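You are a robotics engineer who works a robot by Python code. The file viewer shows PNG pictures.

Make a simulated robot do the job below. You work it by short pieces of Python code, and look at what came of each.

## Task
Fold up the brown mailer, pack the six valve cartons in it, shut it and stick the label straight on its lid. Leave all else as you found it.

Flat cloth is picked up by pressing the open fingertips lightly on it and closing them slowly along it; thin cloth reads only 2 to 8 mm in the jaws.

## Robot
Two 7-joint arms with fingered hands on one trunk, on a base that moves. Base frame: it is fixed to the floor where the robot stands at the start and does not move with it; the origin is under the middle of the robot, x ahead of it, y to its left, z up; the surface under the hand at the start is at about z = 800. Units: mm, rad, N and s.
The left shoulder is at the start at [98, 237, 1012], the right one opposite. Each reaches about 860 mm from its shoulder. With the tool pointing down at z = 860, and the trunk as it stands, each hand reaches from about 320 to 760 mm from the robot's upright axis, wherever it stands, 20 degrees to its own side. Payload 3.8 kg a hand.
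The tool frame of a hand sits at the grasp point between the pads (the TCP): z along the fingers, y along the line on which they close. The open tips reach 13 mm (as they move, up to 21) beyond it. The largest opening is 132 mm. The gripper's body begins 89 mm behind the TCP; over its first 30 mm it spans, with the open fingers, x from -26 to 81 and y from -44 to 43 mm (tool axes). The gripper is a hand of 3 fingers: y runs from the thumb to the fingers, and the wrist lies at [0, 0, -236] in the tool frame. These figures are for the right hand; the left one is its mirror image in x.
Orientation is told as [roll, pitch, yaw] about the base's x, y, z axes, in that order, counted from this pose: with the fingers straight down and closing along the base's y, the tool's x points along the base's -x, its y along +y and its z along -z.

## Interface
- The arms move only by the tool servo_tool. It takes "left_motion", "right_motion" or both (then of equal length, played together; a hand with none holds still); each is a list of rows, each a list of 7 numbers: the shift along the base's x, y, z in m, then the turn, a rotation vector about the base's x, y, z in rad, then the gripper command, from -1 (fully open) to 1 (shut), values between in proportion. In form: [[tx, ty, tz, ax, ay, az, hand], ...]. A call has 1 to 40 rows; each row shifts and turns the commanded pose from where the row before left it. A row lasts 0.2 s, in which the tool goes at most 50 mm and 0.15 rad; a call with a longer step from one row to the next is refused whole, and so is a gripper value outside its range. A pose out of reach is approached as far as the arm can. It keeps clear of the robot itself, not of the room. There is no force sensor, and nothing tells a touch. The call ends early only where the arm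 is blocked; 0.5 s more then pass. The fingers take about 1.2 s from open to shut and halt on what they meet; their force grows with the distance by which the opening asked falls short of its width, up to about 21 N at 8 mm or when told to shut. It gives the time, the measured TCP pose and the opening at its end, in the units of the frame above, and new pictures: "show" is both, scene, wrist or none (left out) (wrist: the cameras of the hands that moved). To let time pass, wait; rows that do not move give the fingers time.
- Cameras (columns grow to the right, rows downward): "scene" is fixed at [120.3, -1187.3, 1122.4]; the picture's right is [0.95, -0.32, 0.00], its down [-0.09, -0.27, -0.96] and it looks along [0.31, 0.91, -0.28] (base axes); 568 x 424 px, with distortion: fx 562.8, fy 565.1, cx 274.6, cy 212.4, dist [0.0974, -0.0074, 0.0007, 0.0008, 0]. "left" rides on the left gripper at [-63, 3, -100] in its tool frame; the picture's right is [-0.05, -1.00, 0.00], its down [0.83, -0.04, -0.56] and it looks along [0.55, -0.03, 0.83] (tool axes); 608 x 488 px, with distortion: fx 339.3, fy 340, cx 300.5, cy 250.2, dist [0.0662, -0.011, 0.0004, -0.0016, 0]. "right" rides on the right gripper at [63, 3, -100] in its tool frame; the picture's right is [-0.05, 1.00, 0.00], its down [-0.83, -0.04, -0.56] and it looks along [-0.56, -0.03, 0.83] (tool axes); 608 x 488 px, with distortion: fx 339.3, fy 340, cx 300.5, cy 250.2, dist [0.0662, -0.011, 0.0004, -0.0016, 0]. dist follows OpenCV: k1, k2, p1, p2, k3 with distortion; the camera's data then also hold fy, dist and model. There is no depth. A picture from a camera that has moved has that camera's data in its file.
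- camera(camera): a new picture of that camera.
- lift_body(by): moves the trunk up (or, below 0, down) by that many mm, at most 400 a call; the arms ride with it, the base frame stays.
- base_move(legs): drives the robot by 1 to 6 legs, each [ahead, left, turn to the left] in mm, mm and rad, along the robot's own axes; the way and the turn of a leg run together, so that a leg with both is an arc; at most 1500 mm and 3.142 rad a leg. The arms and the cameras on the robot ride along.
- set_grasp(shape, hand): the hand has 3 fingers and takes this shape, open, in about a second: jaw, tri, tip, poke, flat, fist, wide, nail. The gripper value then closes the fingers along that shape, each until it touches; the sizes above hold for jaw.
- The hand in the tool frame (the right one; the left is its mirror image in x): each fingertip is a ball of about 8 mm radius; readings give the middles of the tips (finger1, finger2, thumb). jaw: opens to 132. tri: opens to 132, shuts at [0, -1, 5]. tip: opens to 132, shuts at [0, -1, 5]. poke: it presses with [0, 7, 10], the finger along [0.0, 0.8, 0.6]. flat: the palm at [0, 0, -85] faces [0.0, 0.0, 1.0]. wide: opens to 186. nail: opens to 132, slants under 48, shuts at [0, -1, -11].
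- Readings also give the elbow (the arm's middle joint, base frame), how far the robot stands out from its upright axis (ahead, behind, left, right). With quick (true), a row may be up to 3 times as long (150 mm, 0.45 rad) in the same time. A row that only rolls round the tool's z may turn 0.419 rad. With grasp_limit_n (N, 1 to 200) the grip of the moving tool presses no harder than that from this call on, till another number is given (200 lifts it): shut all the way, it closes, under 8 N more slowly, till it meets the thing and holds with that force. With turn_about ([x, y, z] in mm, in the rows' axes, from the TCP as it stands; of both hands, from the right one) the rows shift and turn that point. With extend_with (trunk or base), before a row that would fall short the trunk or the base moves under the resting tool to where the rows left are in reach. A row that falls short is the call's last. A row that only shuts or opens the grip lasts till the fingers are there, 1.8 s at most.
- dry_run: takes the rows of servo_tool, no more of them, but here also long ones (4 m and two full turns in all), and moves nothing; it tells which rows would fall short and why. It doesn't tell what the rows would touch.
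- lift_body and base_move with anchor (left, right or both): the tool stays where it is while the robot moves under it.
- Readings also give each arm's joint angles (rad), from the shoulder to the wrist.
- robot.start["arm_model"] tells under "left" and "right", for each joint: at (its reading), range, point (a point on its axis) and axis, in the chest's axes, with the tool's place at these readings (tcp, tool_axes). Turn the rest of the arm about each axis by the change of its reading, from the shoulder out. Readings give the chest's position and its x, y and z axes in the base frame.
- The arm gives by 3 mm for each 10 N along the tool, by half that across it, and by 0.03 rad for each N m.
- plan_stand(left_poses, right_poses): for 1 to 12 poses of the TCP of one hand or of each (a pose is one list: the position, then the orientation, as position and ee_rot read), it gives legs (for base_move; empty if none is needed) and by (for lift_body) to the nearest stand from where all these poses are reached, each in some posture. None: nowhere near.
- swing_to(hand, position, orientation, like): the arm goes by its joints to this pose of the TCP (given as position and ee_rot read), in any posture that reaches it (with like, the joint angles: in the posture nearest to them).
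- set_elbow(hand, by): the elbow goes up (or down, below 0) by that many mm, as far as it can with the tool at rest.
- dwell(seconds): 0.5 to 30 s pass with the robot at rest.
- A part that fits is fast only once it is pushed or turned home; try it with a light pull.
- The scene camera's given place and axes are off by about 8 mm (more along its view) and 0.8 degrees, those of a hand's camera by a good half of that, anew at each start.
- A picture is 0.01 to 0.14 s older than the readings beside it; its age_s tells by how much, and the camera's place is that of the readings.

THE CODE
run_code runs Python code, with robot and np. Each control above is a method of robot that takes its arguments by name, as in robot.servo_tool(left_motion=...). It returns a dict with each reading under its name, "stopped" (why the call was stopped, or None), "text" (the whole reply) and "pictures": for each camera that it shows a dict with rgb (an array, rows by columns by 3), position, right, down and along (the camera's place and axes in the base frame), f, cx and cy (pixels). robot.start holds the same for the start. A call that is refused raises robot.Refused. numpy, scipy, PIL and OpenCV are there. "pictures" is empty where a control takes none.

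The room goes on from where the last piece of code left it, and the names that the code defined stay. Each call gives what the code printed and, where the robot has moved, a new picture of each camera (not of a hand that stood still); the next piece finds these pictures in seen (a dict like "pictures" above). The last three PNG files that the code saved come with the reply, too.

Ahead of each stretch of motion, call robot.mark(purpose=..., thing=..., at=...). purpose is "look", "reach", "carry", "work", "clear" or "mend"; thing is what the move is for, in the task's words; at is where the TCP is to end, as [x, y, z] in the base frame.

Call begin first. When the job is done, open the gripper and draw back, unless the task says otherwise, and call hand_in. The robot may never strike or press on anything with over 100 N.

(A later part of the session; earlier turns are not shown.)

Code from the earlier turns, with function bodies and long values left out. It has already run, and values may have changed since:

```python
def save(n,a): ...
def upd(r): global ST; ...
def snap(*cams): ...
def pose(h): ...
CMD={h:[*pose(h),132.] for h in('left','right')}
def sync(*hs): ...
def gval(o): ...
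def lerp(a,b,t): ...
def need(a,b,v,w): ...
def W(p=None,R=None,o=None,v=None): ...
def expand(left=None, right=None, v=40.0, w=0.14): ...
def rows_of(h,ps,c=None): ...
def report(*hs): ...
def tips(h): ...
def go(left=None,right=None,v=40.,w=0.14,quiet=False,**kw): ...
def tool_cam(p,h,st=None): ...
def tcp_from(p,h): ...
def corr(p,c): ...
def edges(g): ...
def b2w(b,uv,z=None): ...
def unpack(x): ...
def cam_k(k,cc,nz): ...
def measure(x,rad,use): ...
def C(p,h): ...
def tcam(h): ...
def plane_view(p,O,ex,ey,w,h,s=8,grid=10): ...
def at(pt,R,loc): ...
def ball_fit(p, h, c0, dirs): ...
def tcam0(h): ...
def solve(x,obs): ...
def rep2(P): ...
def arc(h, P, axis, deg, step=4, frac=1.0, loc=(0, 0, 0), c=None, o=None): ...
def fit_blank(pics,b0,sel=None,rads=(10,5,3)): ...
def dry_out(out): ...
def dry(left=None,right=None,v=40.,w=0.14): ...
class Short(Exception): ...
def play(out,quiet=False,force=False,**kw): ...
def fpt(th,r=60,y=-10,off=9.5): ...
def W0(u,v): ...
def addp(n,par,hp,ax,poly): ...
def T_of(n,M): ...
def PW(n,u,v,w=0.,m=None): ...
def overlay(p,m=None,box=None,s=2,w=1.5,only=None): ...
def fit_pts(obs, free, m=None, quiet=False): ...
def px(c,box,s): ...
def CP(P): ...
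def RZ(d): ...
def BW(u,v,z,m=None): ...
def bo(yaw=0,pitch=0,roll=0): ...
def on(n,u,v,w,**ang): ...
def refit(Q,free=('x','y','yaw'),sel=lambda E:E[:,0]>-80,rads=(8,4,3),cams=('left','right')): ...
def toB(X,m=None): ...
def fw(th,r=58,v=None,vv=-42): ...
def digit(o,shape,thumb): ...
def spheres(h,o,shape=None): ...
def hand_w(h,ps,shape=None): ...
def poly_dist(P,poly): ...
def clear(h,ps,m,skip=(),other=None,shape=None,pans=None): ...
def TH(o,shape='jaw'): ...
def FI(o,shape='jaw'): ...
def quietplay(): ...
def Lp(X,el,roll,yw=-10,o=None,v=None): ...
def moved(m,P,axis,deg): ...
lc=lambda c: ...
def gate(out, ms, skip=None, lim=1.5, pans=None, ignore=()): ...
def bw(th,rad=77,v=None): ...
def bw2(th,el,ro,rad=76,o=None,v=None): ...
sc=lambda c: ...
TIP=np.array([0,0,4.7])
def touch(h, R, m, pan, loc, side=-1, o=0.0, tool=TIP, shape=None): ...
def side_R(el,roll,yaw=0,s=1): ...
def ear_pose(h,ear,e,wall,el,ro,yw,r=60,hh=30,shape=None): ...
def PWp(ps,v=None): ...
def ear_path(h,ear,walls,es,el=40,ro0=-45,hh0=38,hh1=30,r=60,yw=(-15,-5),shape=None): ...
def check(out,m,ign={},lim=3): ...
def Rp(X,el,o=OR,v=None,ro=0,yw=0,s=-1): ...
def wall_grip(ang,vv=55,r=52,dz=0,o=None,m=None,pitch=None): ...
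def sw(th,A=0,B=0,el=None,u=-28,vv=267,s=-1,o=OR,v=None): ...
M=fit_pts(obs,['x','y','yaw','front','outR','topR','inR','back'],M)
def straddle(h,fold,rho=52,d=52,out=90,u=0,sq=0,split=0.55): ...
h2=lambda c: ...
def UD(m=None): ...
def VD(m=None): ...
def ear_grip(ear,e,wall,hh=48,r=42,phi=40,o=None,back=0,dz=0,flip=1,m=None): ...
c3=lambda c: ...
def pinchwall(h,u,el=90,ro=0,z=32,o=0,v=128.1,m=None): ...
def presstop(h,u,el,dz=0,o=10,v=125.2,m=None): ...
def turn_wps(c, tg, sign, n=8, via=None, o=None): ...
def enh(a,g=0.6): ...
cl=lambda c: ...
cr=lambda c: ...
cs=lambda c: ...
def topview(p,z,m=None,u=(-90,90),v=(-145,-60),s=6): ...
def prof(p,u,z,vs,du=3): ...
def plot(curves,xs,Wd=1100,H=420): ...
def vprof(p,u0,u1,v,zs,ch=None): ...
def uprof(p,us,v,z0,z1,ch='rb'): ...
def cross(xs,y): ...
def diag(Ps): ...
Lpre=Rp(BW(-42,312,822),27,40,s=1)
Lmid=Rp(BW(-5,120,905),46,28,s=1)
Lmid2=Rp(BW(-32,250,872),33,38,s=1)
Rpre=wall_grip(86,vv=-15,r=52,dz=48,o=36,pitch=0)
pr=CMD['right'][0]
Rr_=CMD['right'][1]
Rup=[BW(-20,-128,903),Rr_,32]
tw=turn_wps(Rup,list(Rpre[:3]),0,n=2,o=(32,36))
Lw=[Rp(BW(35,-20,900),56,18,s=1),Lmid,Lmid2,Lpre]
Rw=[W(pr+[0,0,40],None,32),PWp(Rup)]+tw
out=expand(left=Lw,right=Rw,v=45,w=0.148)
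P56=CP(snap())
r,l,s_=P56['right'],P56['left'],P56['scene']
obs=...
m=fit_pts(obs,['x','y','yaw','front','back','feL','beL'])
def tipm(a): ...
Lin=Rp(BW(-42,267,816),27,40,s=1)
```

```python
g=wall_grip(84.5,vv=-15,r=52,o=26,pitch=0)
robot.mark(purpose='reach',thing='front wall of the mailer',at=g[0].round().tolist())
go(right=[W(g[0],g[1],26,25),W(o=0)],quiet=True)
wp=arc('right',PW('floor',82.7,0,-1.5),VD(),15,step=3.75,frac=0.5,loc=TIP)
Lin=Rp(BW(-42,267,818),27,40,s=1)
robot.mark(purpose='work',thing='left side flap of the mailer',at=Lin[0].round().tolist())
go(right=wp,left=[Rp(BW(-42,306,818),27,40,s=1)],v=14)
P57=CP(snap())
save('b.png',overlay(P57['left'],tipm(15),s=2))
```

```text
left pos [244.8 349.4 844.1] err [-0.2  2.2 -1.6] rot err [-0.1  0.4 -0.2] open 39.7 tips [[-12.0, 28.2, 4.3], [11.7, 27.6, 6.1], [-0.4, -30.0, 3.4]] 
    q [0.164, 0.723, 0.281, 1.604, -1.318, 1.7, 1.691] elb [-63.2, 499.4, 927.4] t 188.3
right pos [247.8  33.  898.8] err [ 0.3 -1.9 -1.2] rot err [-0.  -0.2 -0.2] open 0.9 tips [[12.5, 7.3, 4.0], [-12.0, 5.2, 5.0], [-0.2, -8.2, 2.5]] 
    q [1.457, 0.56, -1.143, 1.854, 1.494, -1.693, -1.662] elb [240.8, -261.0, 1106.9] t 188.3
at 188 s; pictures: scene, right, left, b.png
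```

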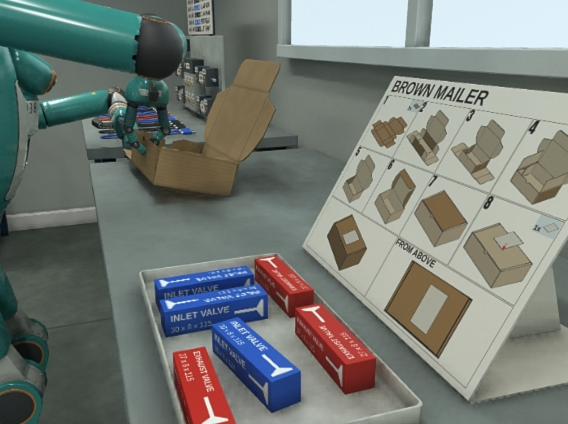

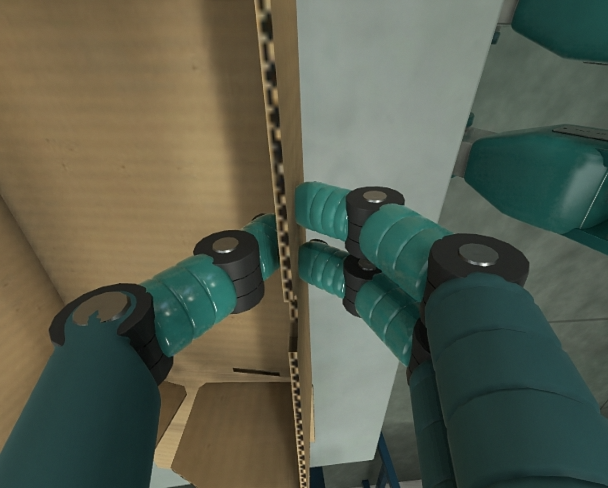

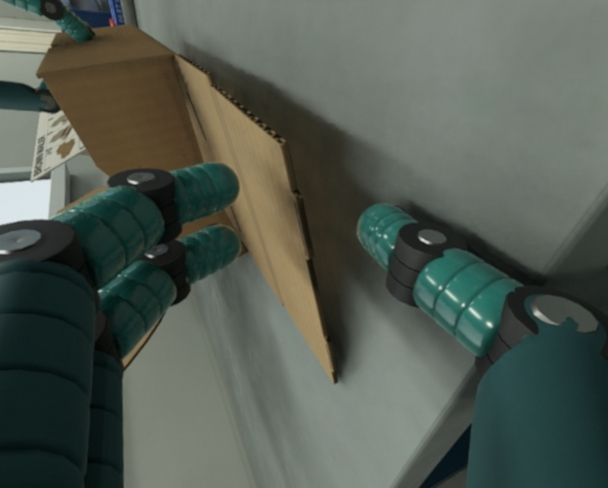

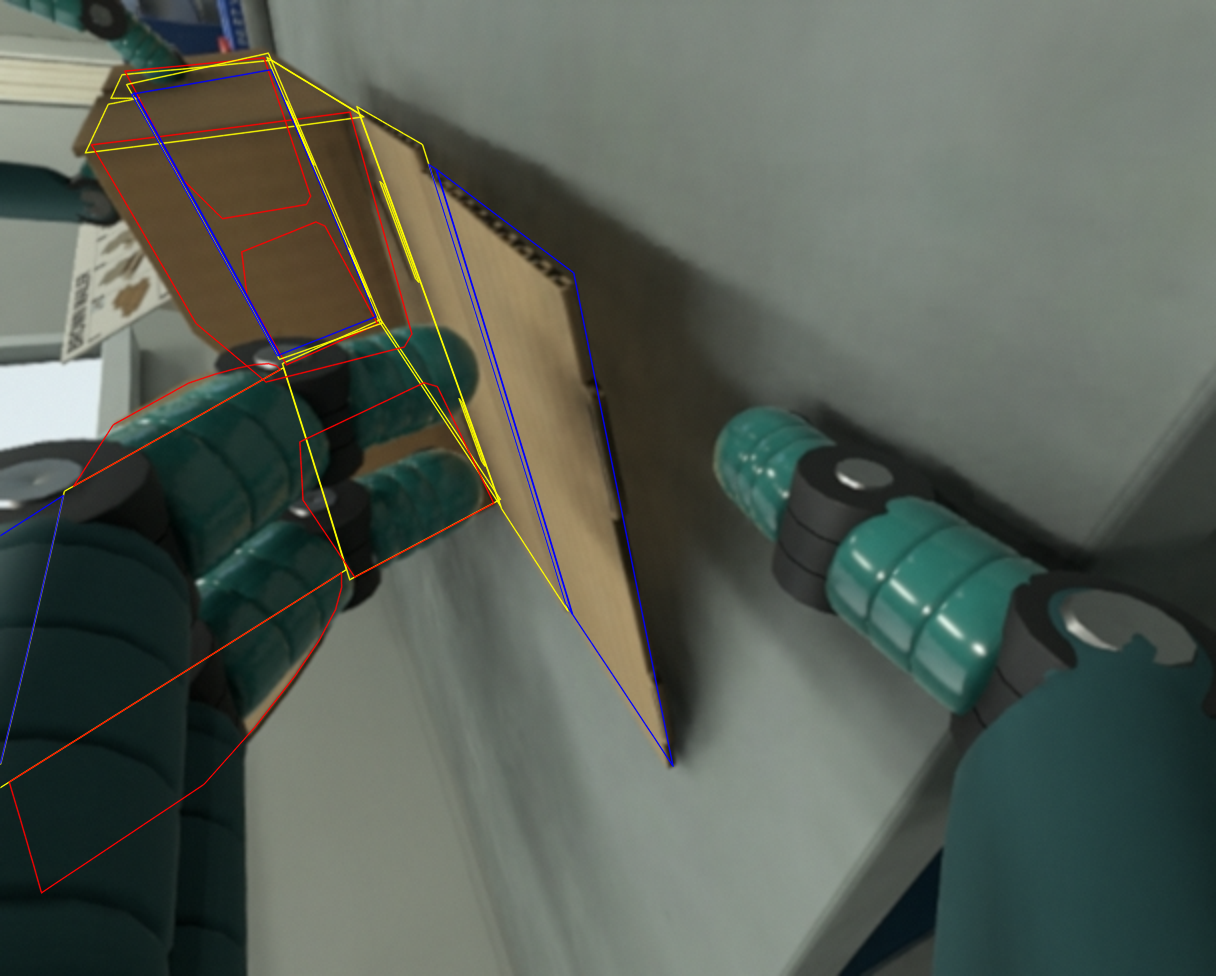

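```python
Lin=Rp(BW(-42,265,819),27,40,s=1)
go(left=[W(*Lin[:3],14)],quiet=True)
pin=wall_grip(89.5,vv=-15,r=52,dz=-5,o=0,pitch=0)
back=arc('right',PW('floor',82.7,0,-1.5),VD(),-11.25,step=3.75,frac=0.5,loc=TIP)
go(right=back+[W(pin[0],pin[1],0,8)],left=[None,None,None,sw(13,u=-42,vv=265,s=1)[0]],v=14,quiet=True)
wp=[sw(th,u=-42,vv=265,s=1)[0] for th in(20,28,36,44,52,60)]
robot.mark(purpose='work',thing='left side wall of the mailer',at=wp[-1][0].round().tolist())
go(left=wp,v=20);report('right')
M.update(outL=60,front=89.5)
P58=CP(snap())
save('a.png',overlay(P58['right'],s=2));save('b.png',overlay(P58['left'],s=2));save('c.png',overlay(P58['scene'],box=(80,20,280,220),s=5))
```

```text
left pos [252.7 240.1 933.9] err [-1.4 -0.  -1.9] rot err [-0.1  0.1 -0. ] open 39.3 tips [[-12.0, 28.2, 4.3], [11.7, 27.6, 6.1], [-0.9, -29.1, 3.5]] 
    q [0.37, 0.829, 0.101, 2.126, -1.517, 1.623, 2.37] elb [3.2, 511.1, 952.7] t 192.3
right pos [232.8  33.3 853.7] err [ 0.8 -0.2  0.3] rot err [ 0.1 -0.3 -0.2] open 0.7 tips [[12.5, 7.3, 4.0], [-12.0, 5.2, 5.0], [-0.2, -8.2, 2.5]] 
    q [1.391, 0.562, -1.237, 1.986, 1.276, -1.621, -1.553] elb [234.5, -266.5, 1084.2] t 192.3
at 192 s; pictures: scene, right, left, a.png, b.png, c.png
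```

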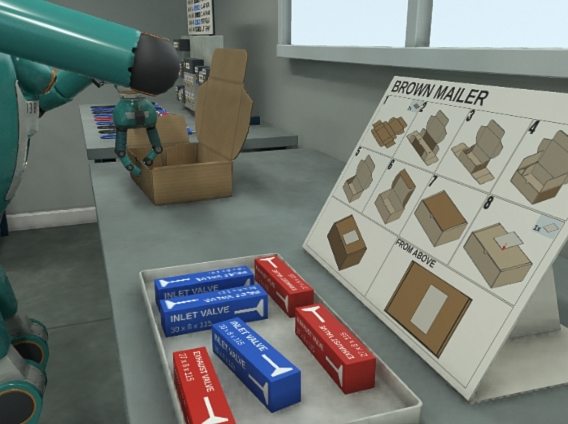

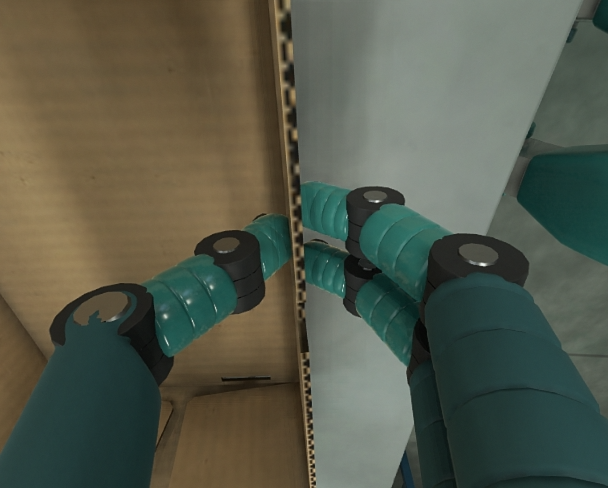

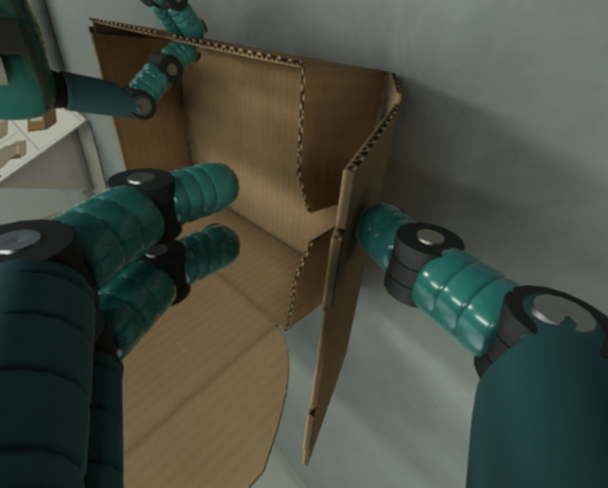

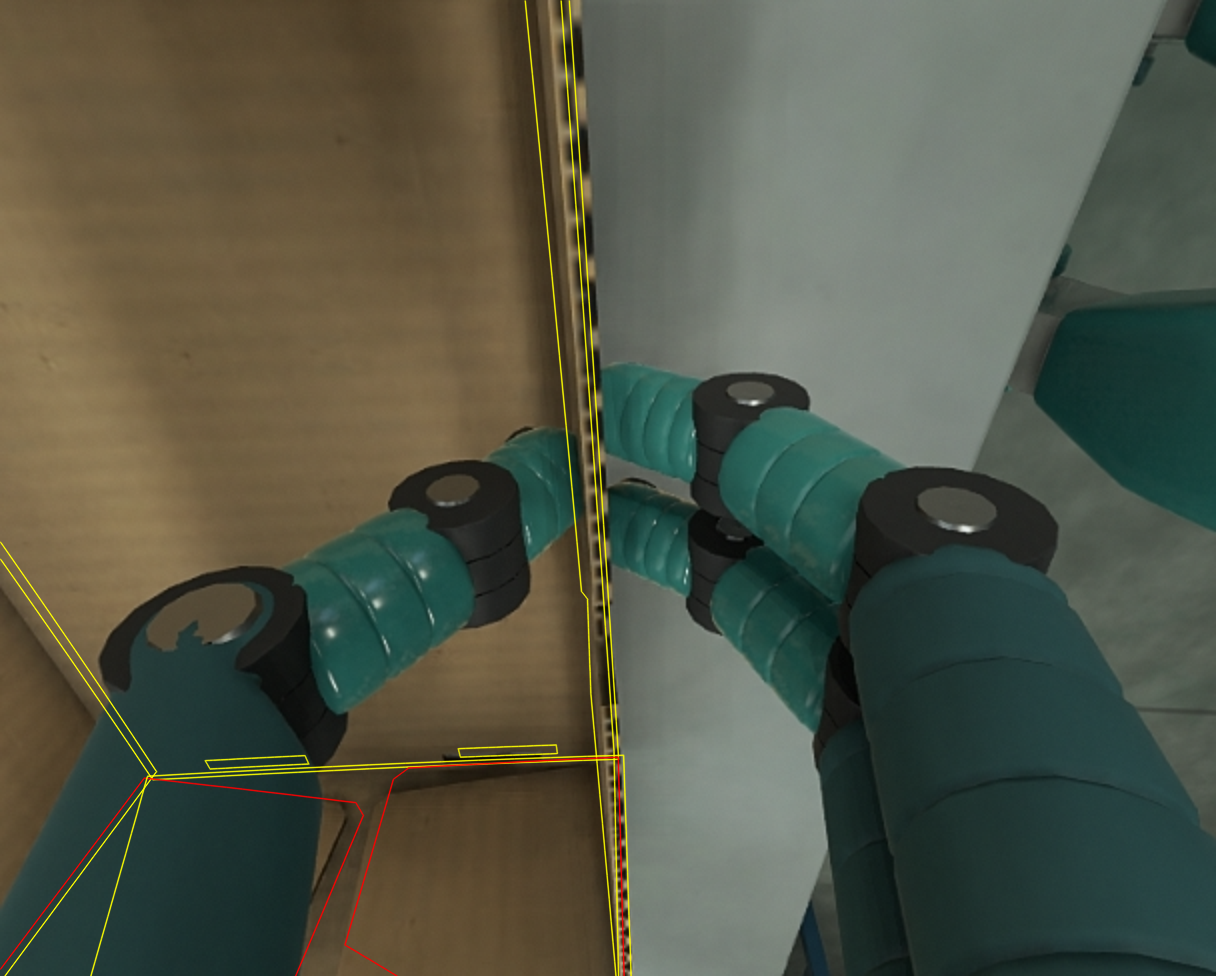

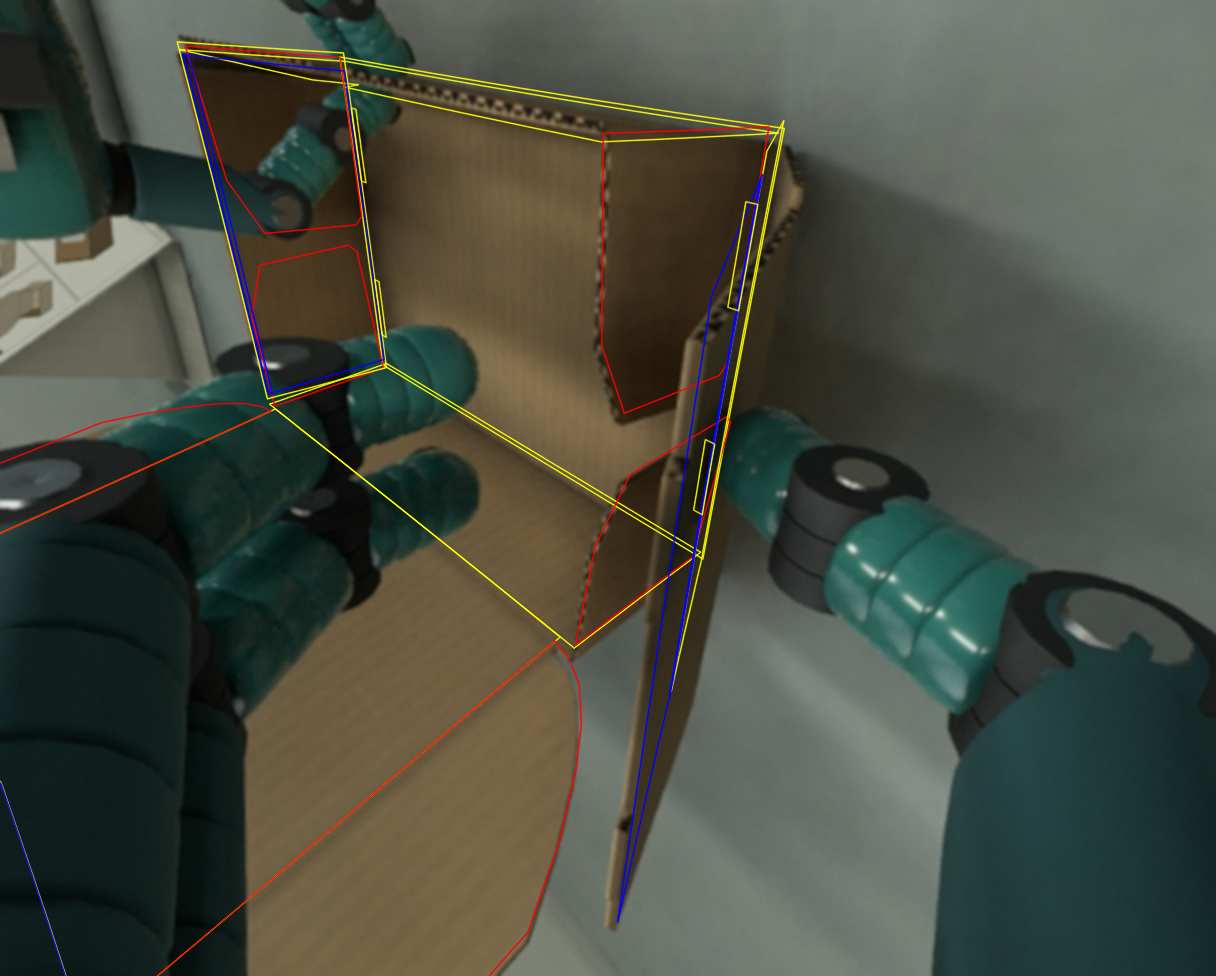

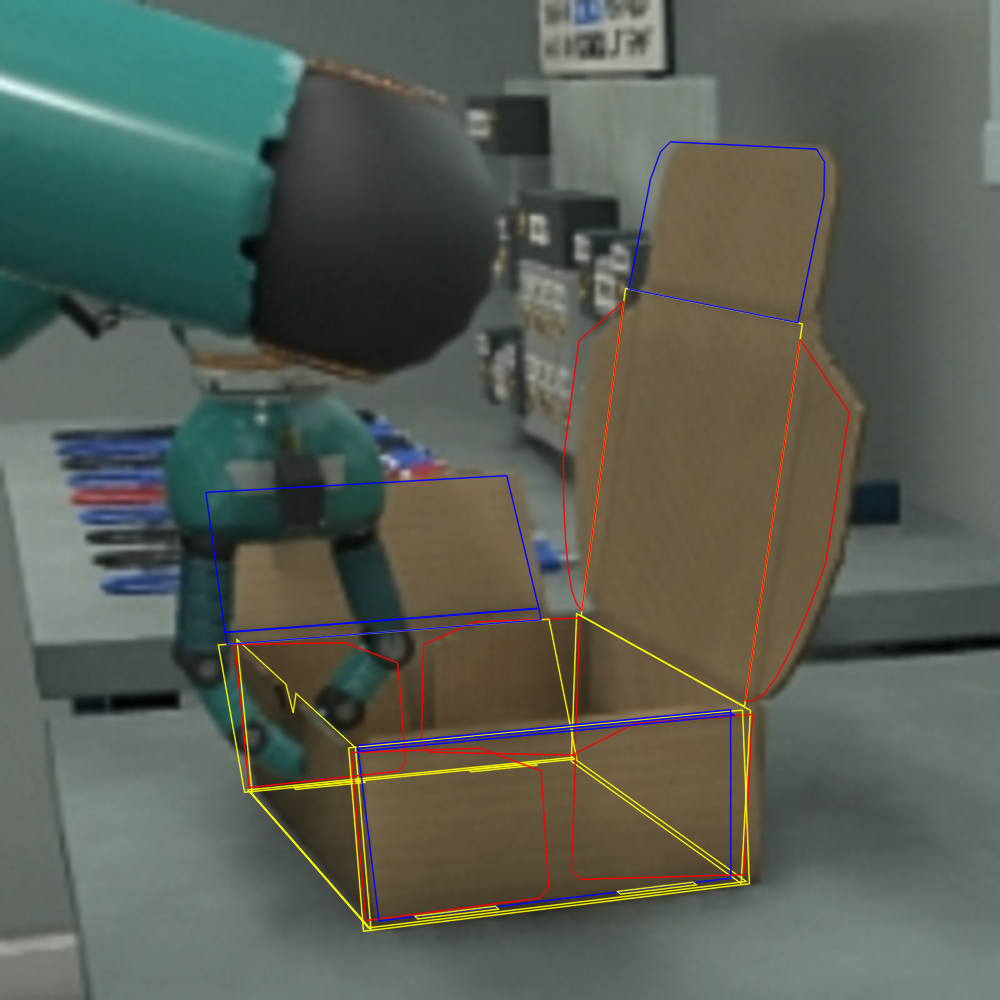

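```python
r,l,s_=P58['right'],P58['left'],P58['scene'];c5=lambda c:px(c,(80,20),5)
obs=[(l,'inL',(-75.8,286,1.5),h2((686,340))),(l,'inL',(75.8,286,1.5),h2((607,926))),(l,'outL',(-83,206.8,-1.5),h2((803,185))),(l,'outL',(-83,131.2,-1.5),h2((789,145))),
(l,'front',(-156.6,128.5,0),h2((606,128))),(l,'front',(-156.6,-128.5,0),h2((183,40))),(l,'back',(156.5,120.8,1.5),h2((556,652))),(l,'feL',(-138.5,205.2,0),h2((620,421))),(l,'beL',(138.5,205.2,0),h2((624,482))),
(l,'floor',(79.7,-100,1.5),(79.7,100,1.5),h2((520,468))),
(r,'floor',(-43.2,124.5,1.5),h2((492,758))),(r,'front',(-156.6,-100,0),(-156.6,100,0),h2((573,30))),(r,'front',(-156.6,-100,0),(-156.6,100,0),h2((624,950))),(r,'floor',(79.7,-100,1.5),(79.7,100,1.5),h2((40,645))),
(s_,'outR',(-83,-131.2,-1.5),c5((378,925))),(s_,'outR',(83,-131.2,-1.5),c5((763,880))),(s_,'wingR',(227,-185.7,0),(286.5,-185.7,0),c5((862,430))),(s_,'inL',(75.8,286,0),c5((518,474)))]
m=fit_pts(obs,['x','y','z','yaw','roll','pitch','front','back','feL','beL','outL','topL'])
save('b.png',overlay(l,m,s=2));save('c.png',overlay(s_,m,box=(80,20,280,220),s=5))
print([toB(PW('floor',u,v,-1.5,m))[2].round(1) for u in(-81,81) for v in(-131,131)])
```

```text
{'x': 317.4, 'y': 56.5, 'z': 801.7, 'yaw': 4.7, 'roll': 0.1, 'pitch': -0.2, 'front': 84.0, 'back': 85.1, 'feL': 87.3, 'beL': 85.3, 'outL': 56.0, 'topL': 9.7} res [ 0.4 -0.5 -1.5  1.8  0.1  1.   1.4 -0.1 -0.5 -0.7 -1.8 -0.9  1.4 -2.4 -0.6  1.6 -0.7  1.2  5.6 -0.5 -2.5 -1.2  1.3  0.9 -0.3  1.3 -0.2  0.7  1.  -0.1 -0.1]
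[np.float64(-0.3), np.float64(0.2), np.float64(0.2), np.float64(0.7)]
at 192 s; pictures: b.png, c.png
```

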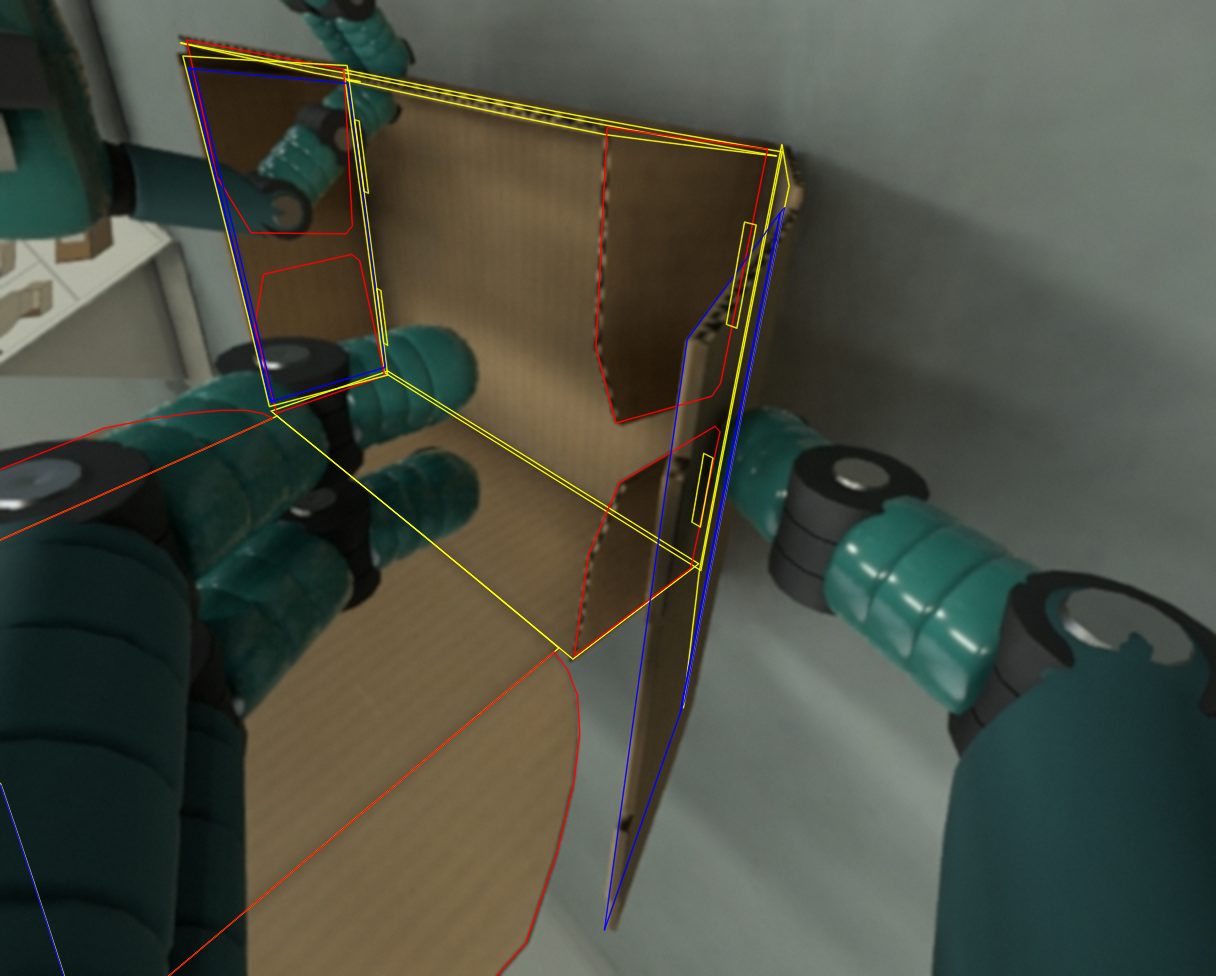

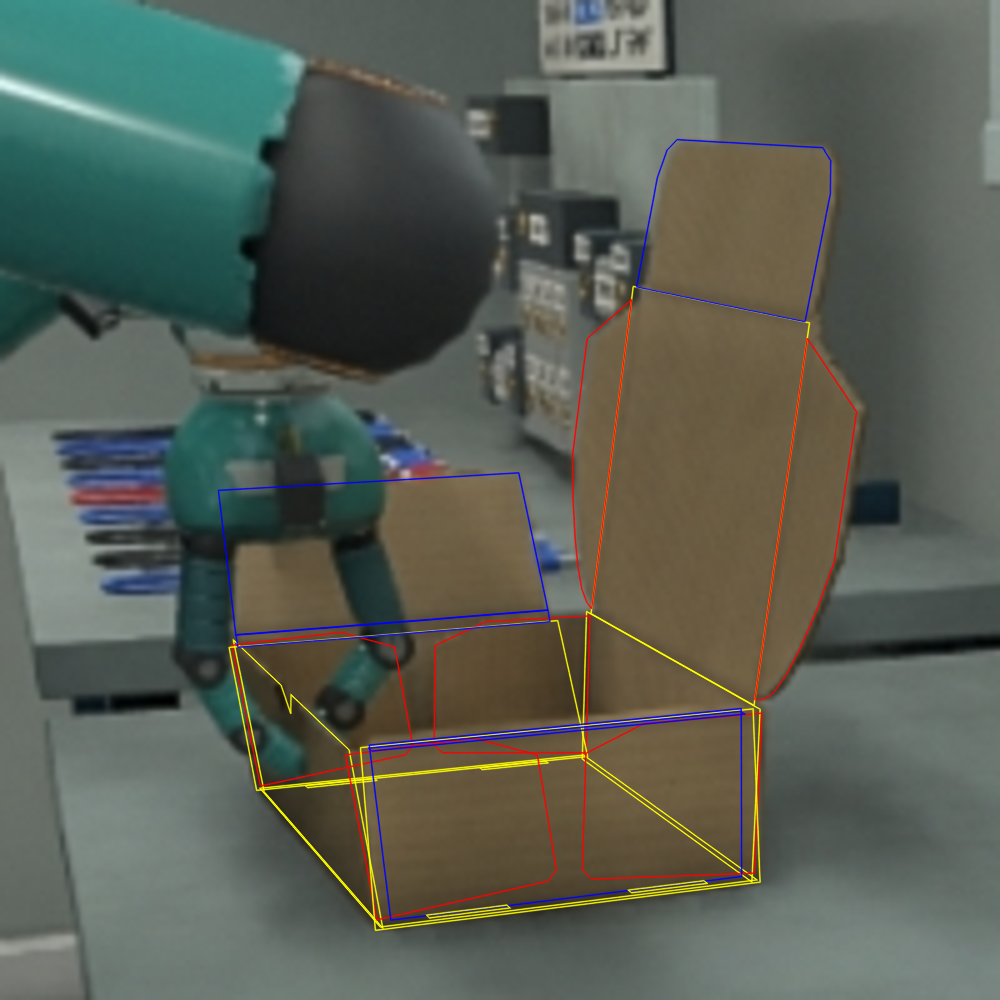

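```python
M.update({k:m[k] for k in('x','y','yaw','front','back','feL','beL')})
pr=CMD['right'][0].copy()
seq=[(70,0),(80,0),(90,0),(90,15),(90,30),(90,45),(90,60)]
wp=[sw(th,A,0,u=-44,vv=266,s=1)[0] for th,A in seq]
out=expand(left=wp,right=[W(pr+[0,0,-4]),W(pr+[0,0,-4.5]+UD()*2),W(pr+[0,0,-5]+UD()*4)],v=20)
check({'left':out['left']},M,ign={'left':('inL','topL','outL')},lim=8)
robot.mark(purpose='work',thing='left side wall of the mailer',at=wp[-1][0].round().tolist())
play(out)
M.update(outL=90,topL=60,inL=0,feL=90,beL=90,front=88)
P59=CP(snap())
save('b.png',overlay(P59['left'],s=2));save('c.png',overlay(P59['scene'],box=(80,20,280,220),s=5))
```

```text
clearance [(2.0, 'left', 9, 'other', 'f11/palm'), (15.7, 'left', 8, 'other', 'f12/palm'), (31.9, 'left', 7, 'other', 'f12/palm')]
Traceback (most recent call last):
  File "code116", line 6, in <module>
    check({'left':out['left']},M,ign={'left':('inL','topL','outL')},lim=8)
    ~~~~~^^^^^^^^^^^^^^^^^^^^^^^^^^^^^^^^^^^^^^^^^^^^^^^^^^^^^^^^^^^^^^^^^
  File "code63", line 14, in check
    if worst[0][0]<lim: raise Short('too close')
                        ^^^^^^^^^^^^^^^^^^^^^^^^
Short: too close
at 192 s; pictures: none, as the robot has not moved
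```

```python
U0=-44
seq=[(70,0,None,266),(80,0,None,266),(90,0,None,266),(90,15,62,266),(90,30,60,263),(90,45,55,256),(90,56,42,243)]
ws=[sw(th,A,0,el,u=U0,vv=vv,s=1) for th,A,el,vv in seq]
st=[straddle('left',52,56,4,u=U0,split=0.95),straddle('left',55,54,25,u=U0,split=0.95),straddle('left',62,u=U0,split=0.95)]
for w_,m_ in ws: print(toB(w_[0]).round(),clear('left',list(w_[:3]),m_,skip=('thtip',),other=CMD['right'])[:3])
for ps,m_,el in st: print(toB(ps[0]).round(),clear('left',ps,m_,other=CMD['right'])[:6])
for f in (75,90,105,120,135,150,165,180):
    ps,m_,el=straddle('left',f,rho=50,d=48,u=U0);print(f,clear('left',ps,m_,other=CMD['right'],pans=['front','back','lid','wingL'])[:2])
print(dry(left=[w_ for w_,_ in ws]+[PWp(x[0]) for x in st],v=20))
```

```text
[-44. 167. 147.] [('inL', (3.9, 'th2')), ('topL', (48.9, 'th2')), ('outL', (55.0, 'th2'))]
[-44. 143. 153.] [('inL', (4.3, 'th2')), ('topL', (48.7, 'th2')), ('outL', (54.7, 'th2'))]
[-44. 118. 154.] [('inL', (4.6, 'th2')), ('topL', (48.4, 'th2')), ('outL', (54.4, 'th2'))]
[-44. 102. 154.] [('inL', (5.3, 'th2')), ('topL', (47.5, 'th2')), ('other', (51.1, 'f12/palm'))]
[-44.  89. 149.] [('inL', (5.7, 'th2')), ('other', (38.6, 'f12/palm')), ('topL', (43.3, 'th2'))]
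[-44.  82. 139.] [('inL', (5.6, 'th2')), ('other', (34.1, 'f12/palm')), ('topL', (34.8, 'th2'))]
[-44.  90. 130.] [('inL', (4.7, 'th2')), ('topL', (20.1, 'th2')), ('outL', (25.0, 'th2'))]
[-44. 118. 102.] [('inL', (-0.5, 'f1tip')), ('outL', (0.3, 'thtip')), ('feL', (1.0, 'thtip')), ('topL', (1.0, 'thtip')), ('front', (36.5, 'thtip')), ('beL', (45.1, 'thtip'))]
[-44. 118.  89.] [('inL', (-0.5, 'f1tip')), ('outL', (0.4, 'thtip')), ('feL', (1.1, 'thtip')), ('topL', (16.9, 'thtip')), ('front', (34.4, 'thtip')), ('floor', (42.2, 'thtip'))]
[-44. 116.  72.] [('inL', (-0.4, 'f1tip')), ('outL', (0.4, 'thtip')), ('feL', (1.3, 'thtip')), ('floor', (16.2, 'thtip')), ('table', (17.3, 'thtip')), ('front', (31.7, 'thtip'))]
75 [('table', (21.3, 'thtip')), ('front', (32.1, 'thtip'))]
90 [('table', (21.4, 'thtip')), ('front', (26.1, 'f1tip'))]
105 [('table', (21.4, 'thtip')), ('front', (23.1, 'f1tip'))]
120 [('table', (21.4, 'thtip')), ('front', (21.6, 'f1tip'))]
135 [('front', (20.3, 'f1tip')), ('table', (21.5, 'thtip'))]
150 [('front', (19.2, 'f1tip')), ('table', (21.5, 'thtip'))]
165 [('front', (18.3, 'f1tip')), ('table', (21.5, 'thtip'))]
180 [('front', (17.9, 'f1tip')), ('table', (18.5, 'f1tip'))]
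every row is in reach
True
at 192 s; pictures: scene
```

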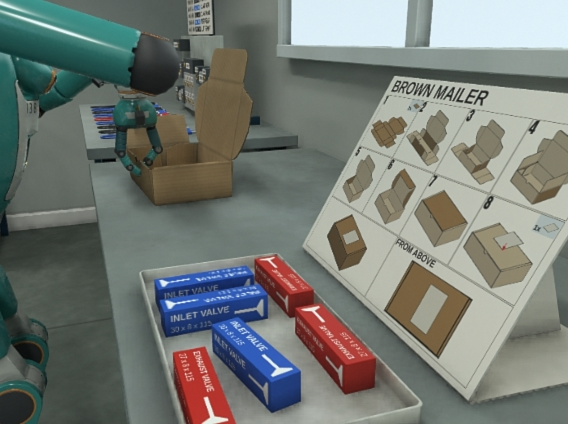

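```python
robot.mark(purpose='work',thing='left side wall of the mailer',at=ws[-1][0][0].round().tolist())
go(left=[w_ for w_,_ in ws],right=[W(pr+[0,0,-4]),W(pr+[0,0,-4.5]+UD()*2),W(pr+[0,0,-5]+UD()*4)],v=18)
M.update(outL=90,topL=56,inL=0,feL=90,beL=90,front=88)
P59=CP(snap())
save('b.png',overlay(P59['left'],s=2));save('c.png',overlay(P59['scene'],box=(80,20,280,220),s=5))
```

```text
left pos [263.3 143.5 930.3] err [-2.9  0.5  0.2] rot err [ 0.2  0.  -0.2] open 36.8 tips [[-12.0, 28.2, 4.3], [11.7, 27.6, 6.1], [0.0, -25.8, 3.9]] 
    q [0.517, 0.757, -0.176, 2.161, -1.651, 1.449, 2.532] elb [42.4, 483.6, 945.9] t 195.0
right pos [235.2  32.6 853.8] err [-0.7 -1.3  5.4] rot err [ 0.4 -0.3  0. ] open 1.3 tips [[12.5, 7.3, 4.0], [-12.1, 7.0, 5.0], [-0.2, -6.7, 2.6]] 
    q [1.389, 0.562, -1.239, 1.976, 1.278, -1.616, -1.566] elb [234.5, -266.5, 1084.2] t 195.0
at 195 s; pictures: scene, left, b.png, c.png
```

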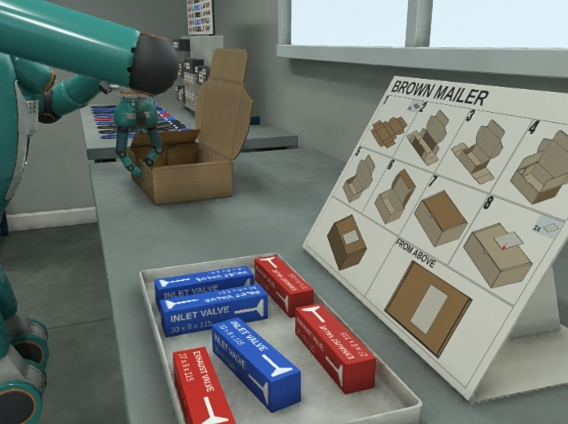

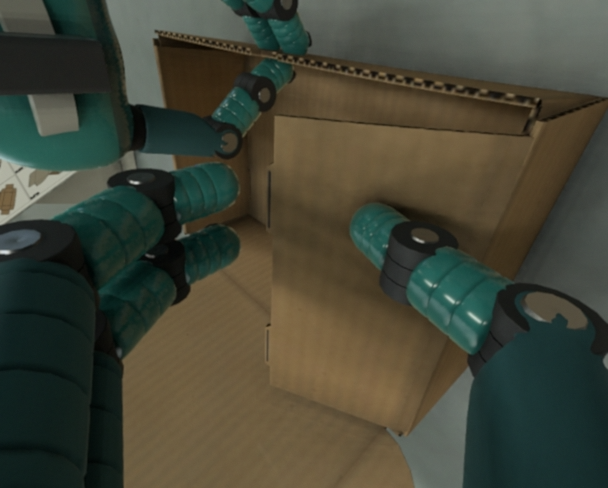

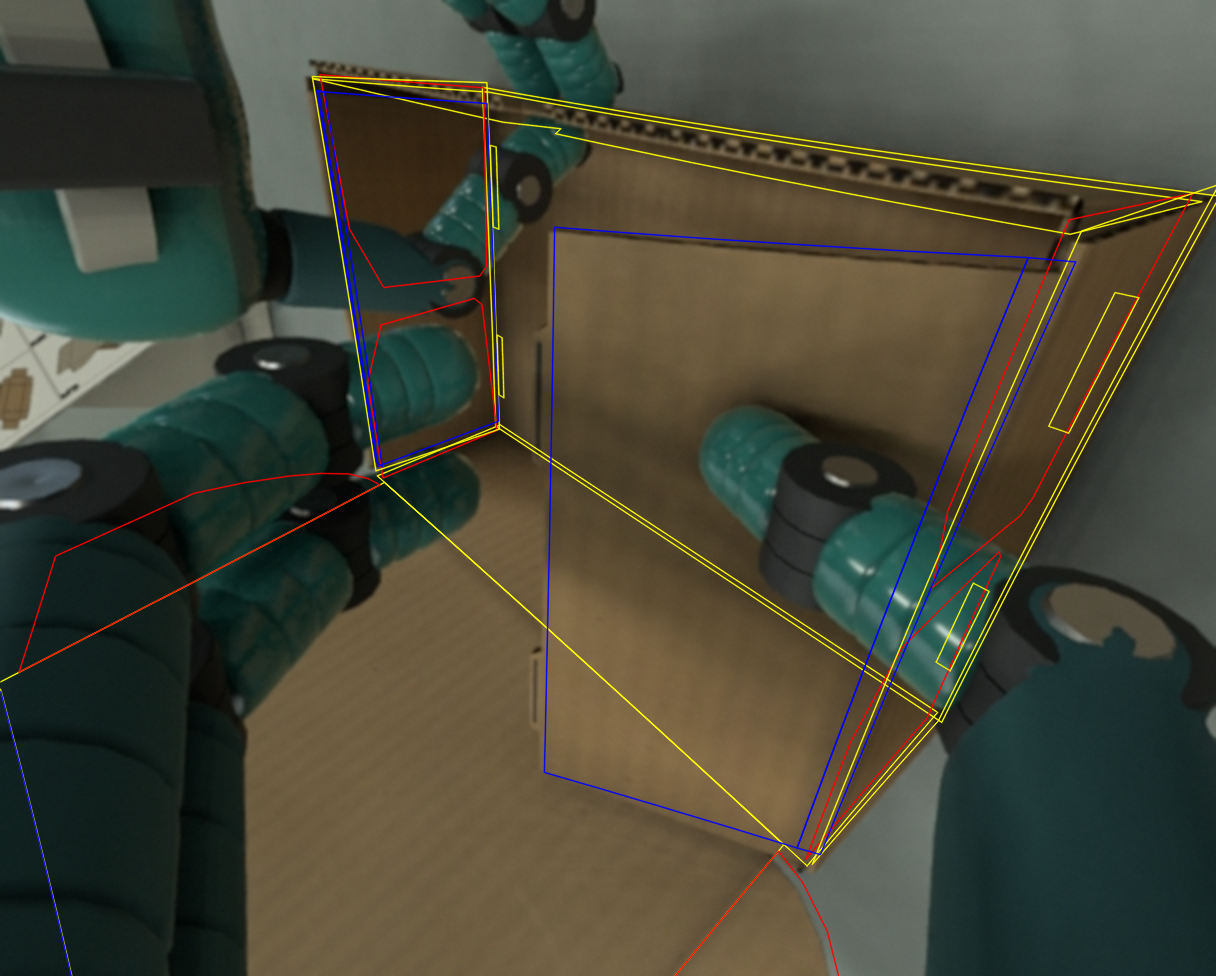

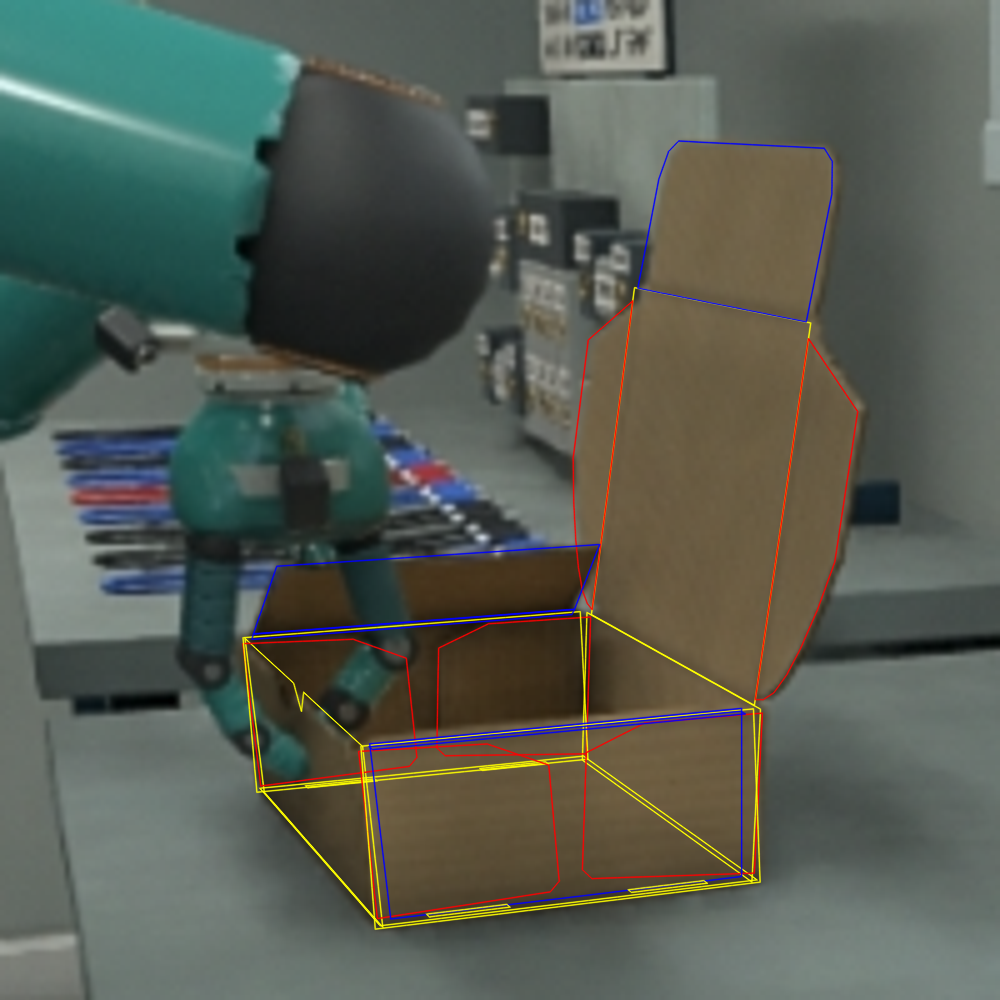

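```python
M.update(x=318.3,front=85.5)
U0=-42
st=[straddle('left',52,56,4,u=U0,split=0.95),straddle('left',55,54,25,u=U0,split=0.95),straddle('left',62,u=U0,split=0.95)]
wp=[PWp(st[0][0],25),PWp(st[1][0],20),PWp(st[2][0],20)]
for f in (75,90,105,120,135,150):
    ps,m_,el=straddle('left',f,rho=50,d=np.interp(f,[60,150],[52,44]),u=U0,out=90.5,split=np.interp(f,[60,150],[0.9,0.55]),sq=2);wp.append(PWp(ps,15))
for f in (160,170):
    ps,m_,el=straddle('left',f,rho=50,d=np.interp(f,[150,180],[44,49]),u=U0,out=90.5,split=0.52,sq=np.interp(f,[150,180],[3,7]));wp.append(PWp(ps,8))
fin=pinchwall('left',U0,z=35.5,o=2);wp+=[PWp(fin,8),W(o=0)]
print([toB(w_[0]).round() for w_ in wp[:-1]])
out=expand(left=wp,right=[W(CMD['right'][0]+UD()*3)],w=0.11)
check({'left':out['left']},M,ign={'left':('inL','topL','outL','feL','beL')},lim=8)
robot.mark(purpose='work',thing='left inner wall of the mailer',at=fin[0].round().tolist())
play(out)
M.update(topL=90,inL=90)
P60=CP(snap())
save('b.png',overlay(P60['left'],s=2));save('a.png',overlay(P60['right'],s=2))
```

```text
[array([-42., 118., 102.]), array([-42., 118.,  89.]), array([-42., 116.,  72.]), array([-42., 113.,  68.]), array([-42., 110.,  62.]), array([-42., 109.,  56.]), array([-42., 110.,  50.]), array([-42., 112.,  45.]), array([-42., 116.,  41.]), array([-42., 119.,  37.]), array([-42., 123.,  34.]), array([-42., 128.,  36.])]
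clearance [(16.2, 'left', 4, 'floor', 'thtip'), (17.2, 'left', 5, 'floor', 'thtip'), (17.7, 'left', 18, 'floor', 'f1tip')]
STOPPED stopped in row 6 (left hand): the arm was blocked; the commanded pose is now the measured one
NOTE ['stopped in row 6 (left hand): the arm was blocked; the commanded pose is now the measured one']
left pos [264. 171. 914.] err [-2.  -9.8 78.5] rot err [-54.3  -5.3  -0.2] open 54.6 tips [[-11.5, 36.2, 5.3], [12.3, 36.1, 6.3], [-0.2, -32.8, 2.8]] 
    q [0.379, 0.768, -0.091, 2.089, -1.545, 1.37, 2.318] elb [3.4, 493.7, 937.6] t 196.8
right pos [236.3  32.9 854.8] err [-2.6 -1.2  6.4] rot err [ 0.3 -0.3  0. ] open 1.3 tips [[12.5, 7.3, 4.0], [-12.1, 7.0, 5.0], [-0.2, -6.7, 2.6]] 
    q [1.393, 0.562, -1.236, 1.963, 1.281, -1.616, -1.574] elb [236.3, -266.8, 1084.1] t 196.8
Traceback (most recent call last):
  File "code119", line 14, in <module>
    play(out)
    ~~~~^^^^^
Short: ended early
at 197 s; pictures: scene, left
```

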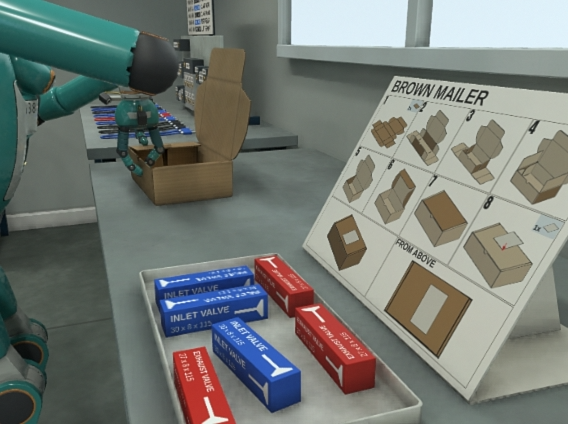

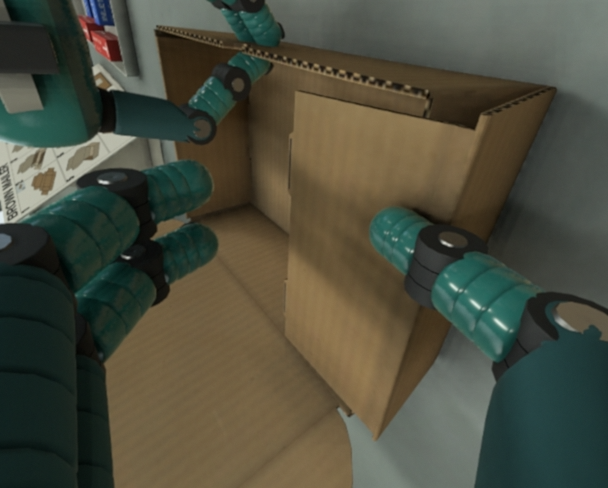

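```python
P60=CP(snap());report()
r,l,s_=P60['right'],P60['left'],P60['scene']
obs=[(l,'inL',(-75.8,286,-1.5),(295,92)),(l,'inL',(75.8,286,-1.5),(285,335)),(l,'outL',(-83,206.8,-1.5),(483,116)),(l,'outL',(83,206.8,-1.5),(377,439)),(l,'outL',(-83,131.2,-1.5),(556,90)),
(l,'front',(-156.6,128.5,0),(429,93)),(l,'front',(-156.6,-128.5,0),(158,27)),(l,'back',(156.5,128.5,0),(350,414)),(l,'floor',(79.7,-123,1.5),(251,205))]
m=fit_pts(obs,['x','y','yaw','front','back','outL','topL'],{**M,'outL':75,'topL':60,'inL':0})
save('b.png',overlay(l,m,s=2));save('a.png',overlay(r,m,s=2));save('c.png',overlay(s_,m,box=(80,20,280,220),s=5))
print([toB(x,m).round(1) for x in tips('left')],toB(PW('outL',-42,206.8,0,m),m))
print(clear('left',[*pose('left'),54],m,other=CMD['right'])[:4])
```

```text
left pos [264. 171. 914.] err [0. 0. 0.] rot err [0. 0. 0.] open 54.6 tips [[-11.5, 36.2, 5.3], [12.3, 36.1, 6.3], [-0.2, -32.8, 2.8]] 
    q [0.379, 0.768, -0.091, 2.089, -1.545, 1.37, 2.318] elb [3.4, 493.7, 937.6] t 196.8
right pos [236.3  32.9 854.8] err [0. 0. 0.] rot err [0. 0. 0.] open 1.3 tips [[12.5, 7.3, 4.0], [-12.1, 7.0, 5.0], [-0.2, -6.7, 2.6]] 
    q [1.393, 0.562, -1.236, 1.963, 1.281, -1.616, -1.574] elb [236.3, -266.8, 1084.1] t 196.8
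{'x': 319.2, 'y': 57.1, 'yaw': 4.7, 'front': 86.3, 'back': 88.1, 'outL': 79.5, 'topL': 98.3} res [-0.2  0.7  0.5  0.2  0.   1.1 -2.3  0.7  2.  -2.4 -1.6 -0.4 -2.2  0.4  0.1  0.   1.2 -0.7]
[array([-57.4,  92.7, 140.2]), array([-33.6,  92. , 139.9]), array([-45.4, 134.8,  85.7])] [-42.         144.9783658   76.03381892]
[('inL', (-3.8, 'thtip')), ('topL', (-3.0, 'thtip')), ('outL', (-0.9, 'th2')), ('feL', (0.8, 'thtip'))]
at 197 s; pictures: b.png, a.png, c.png
```

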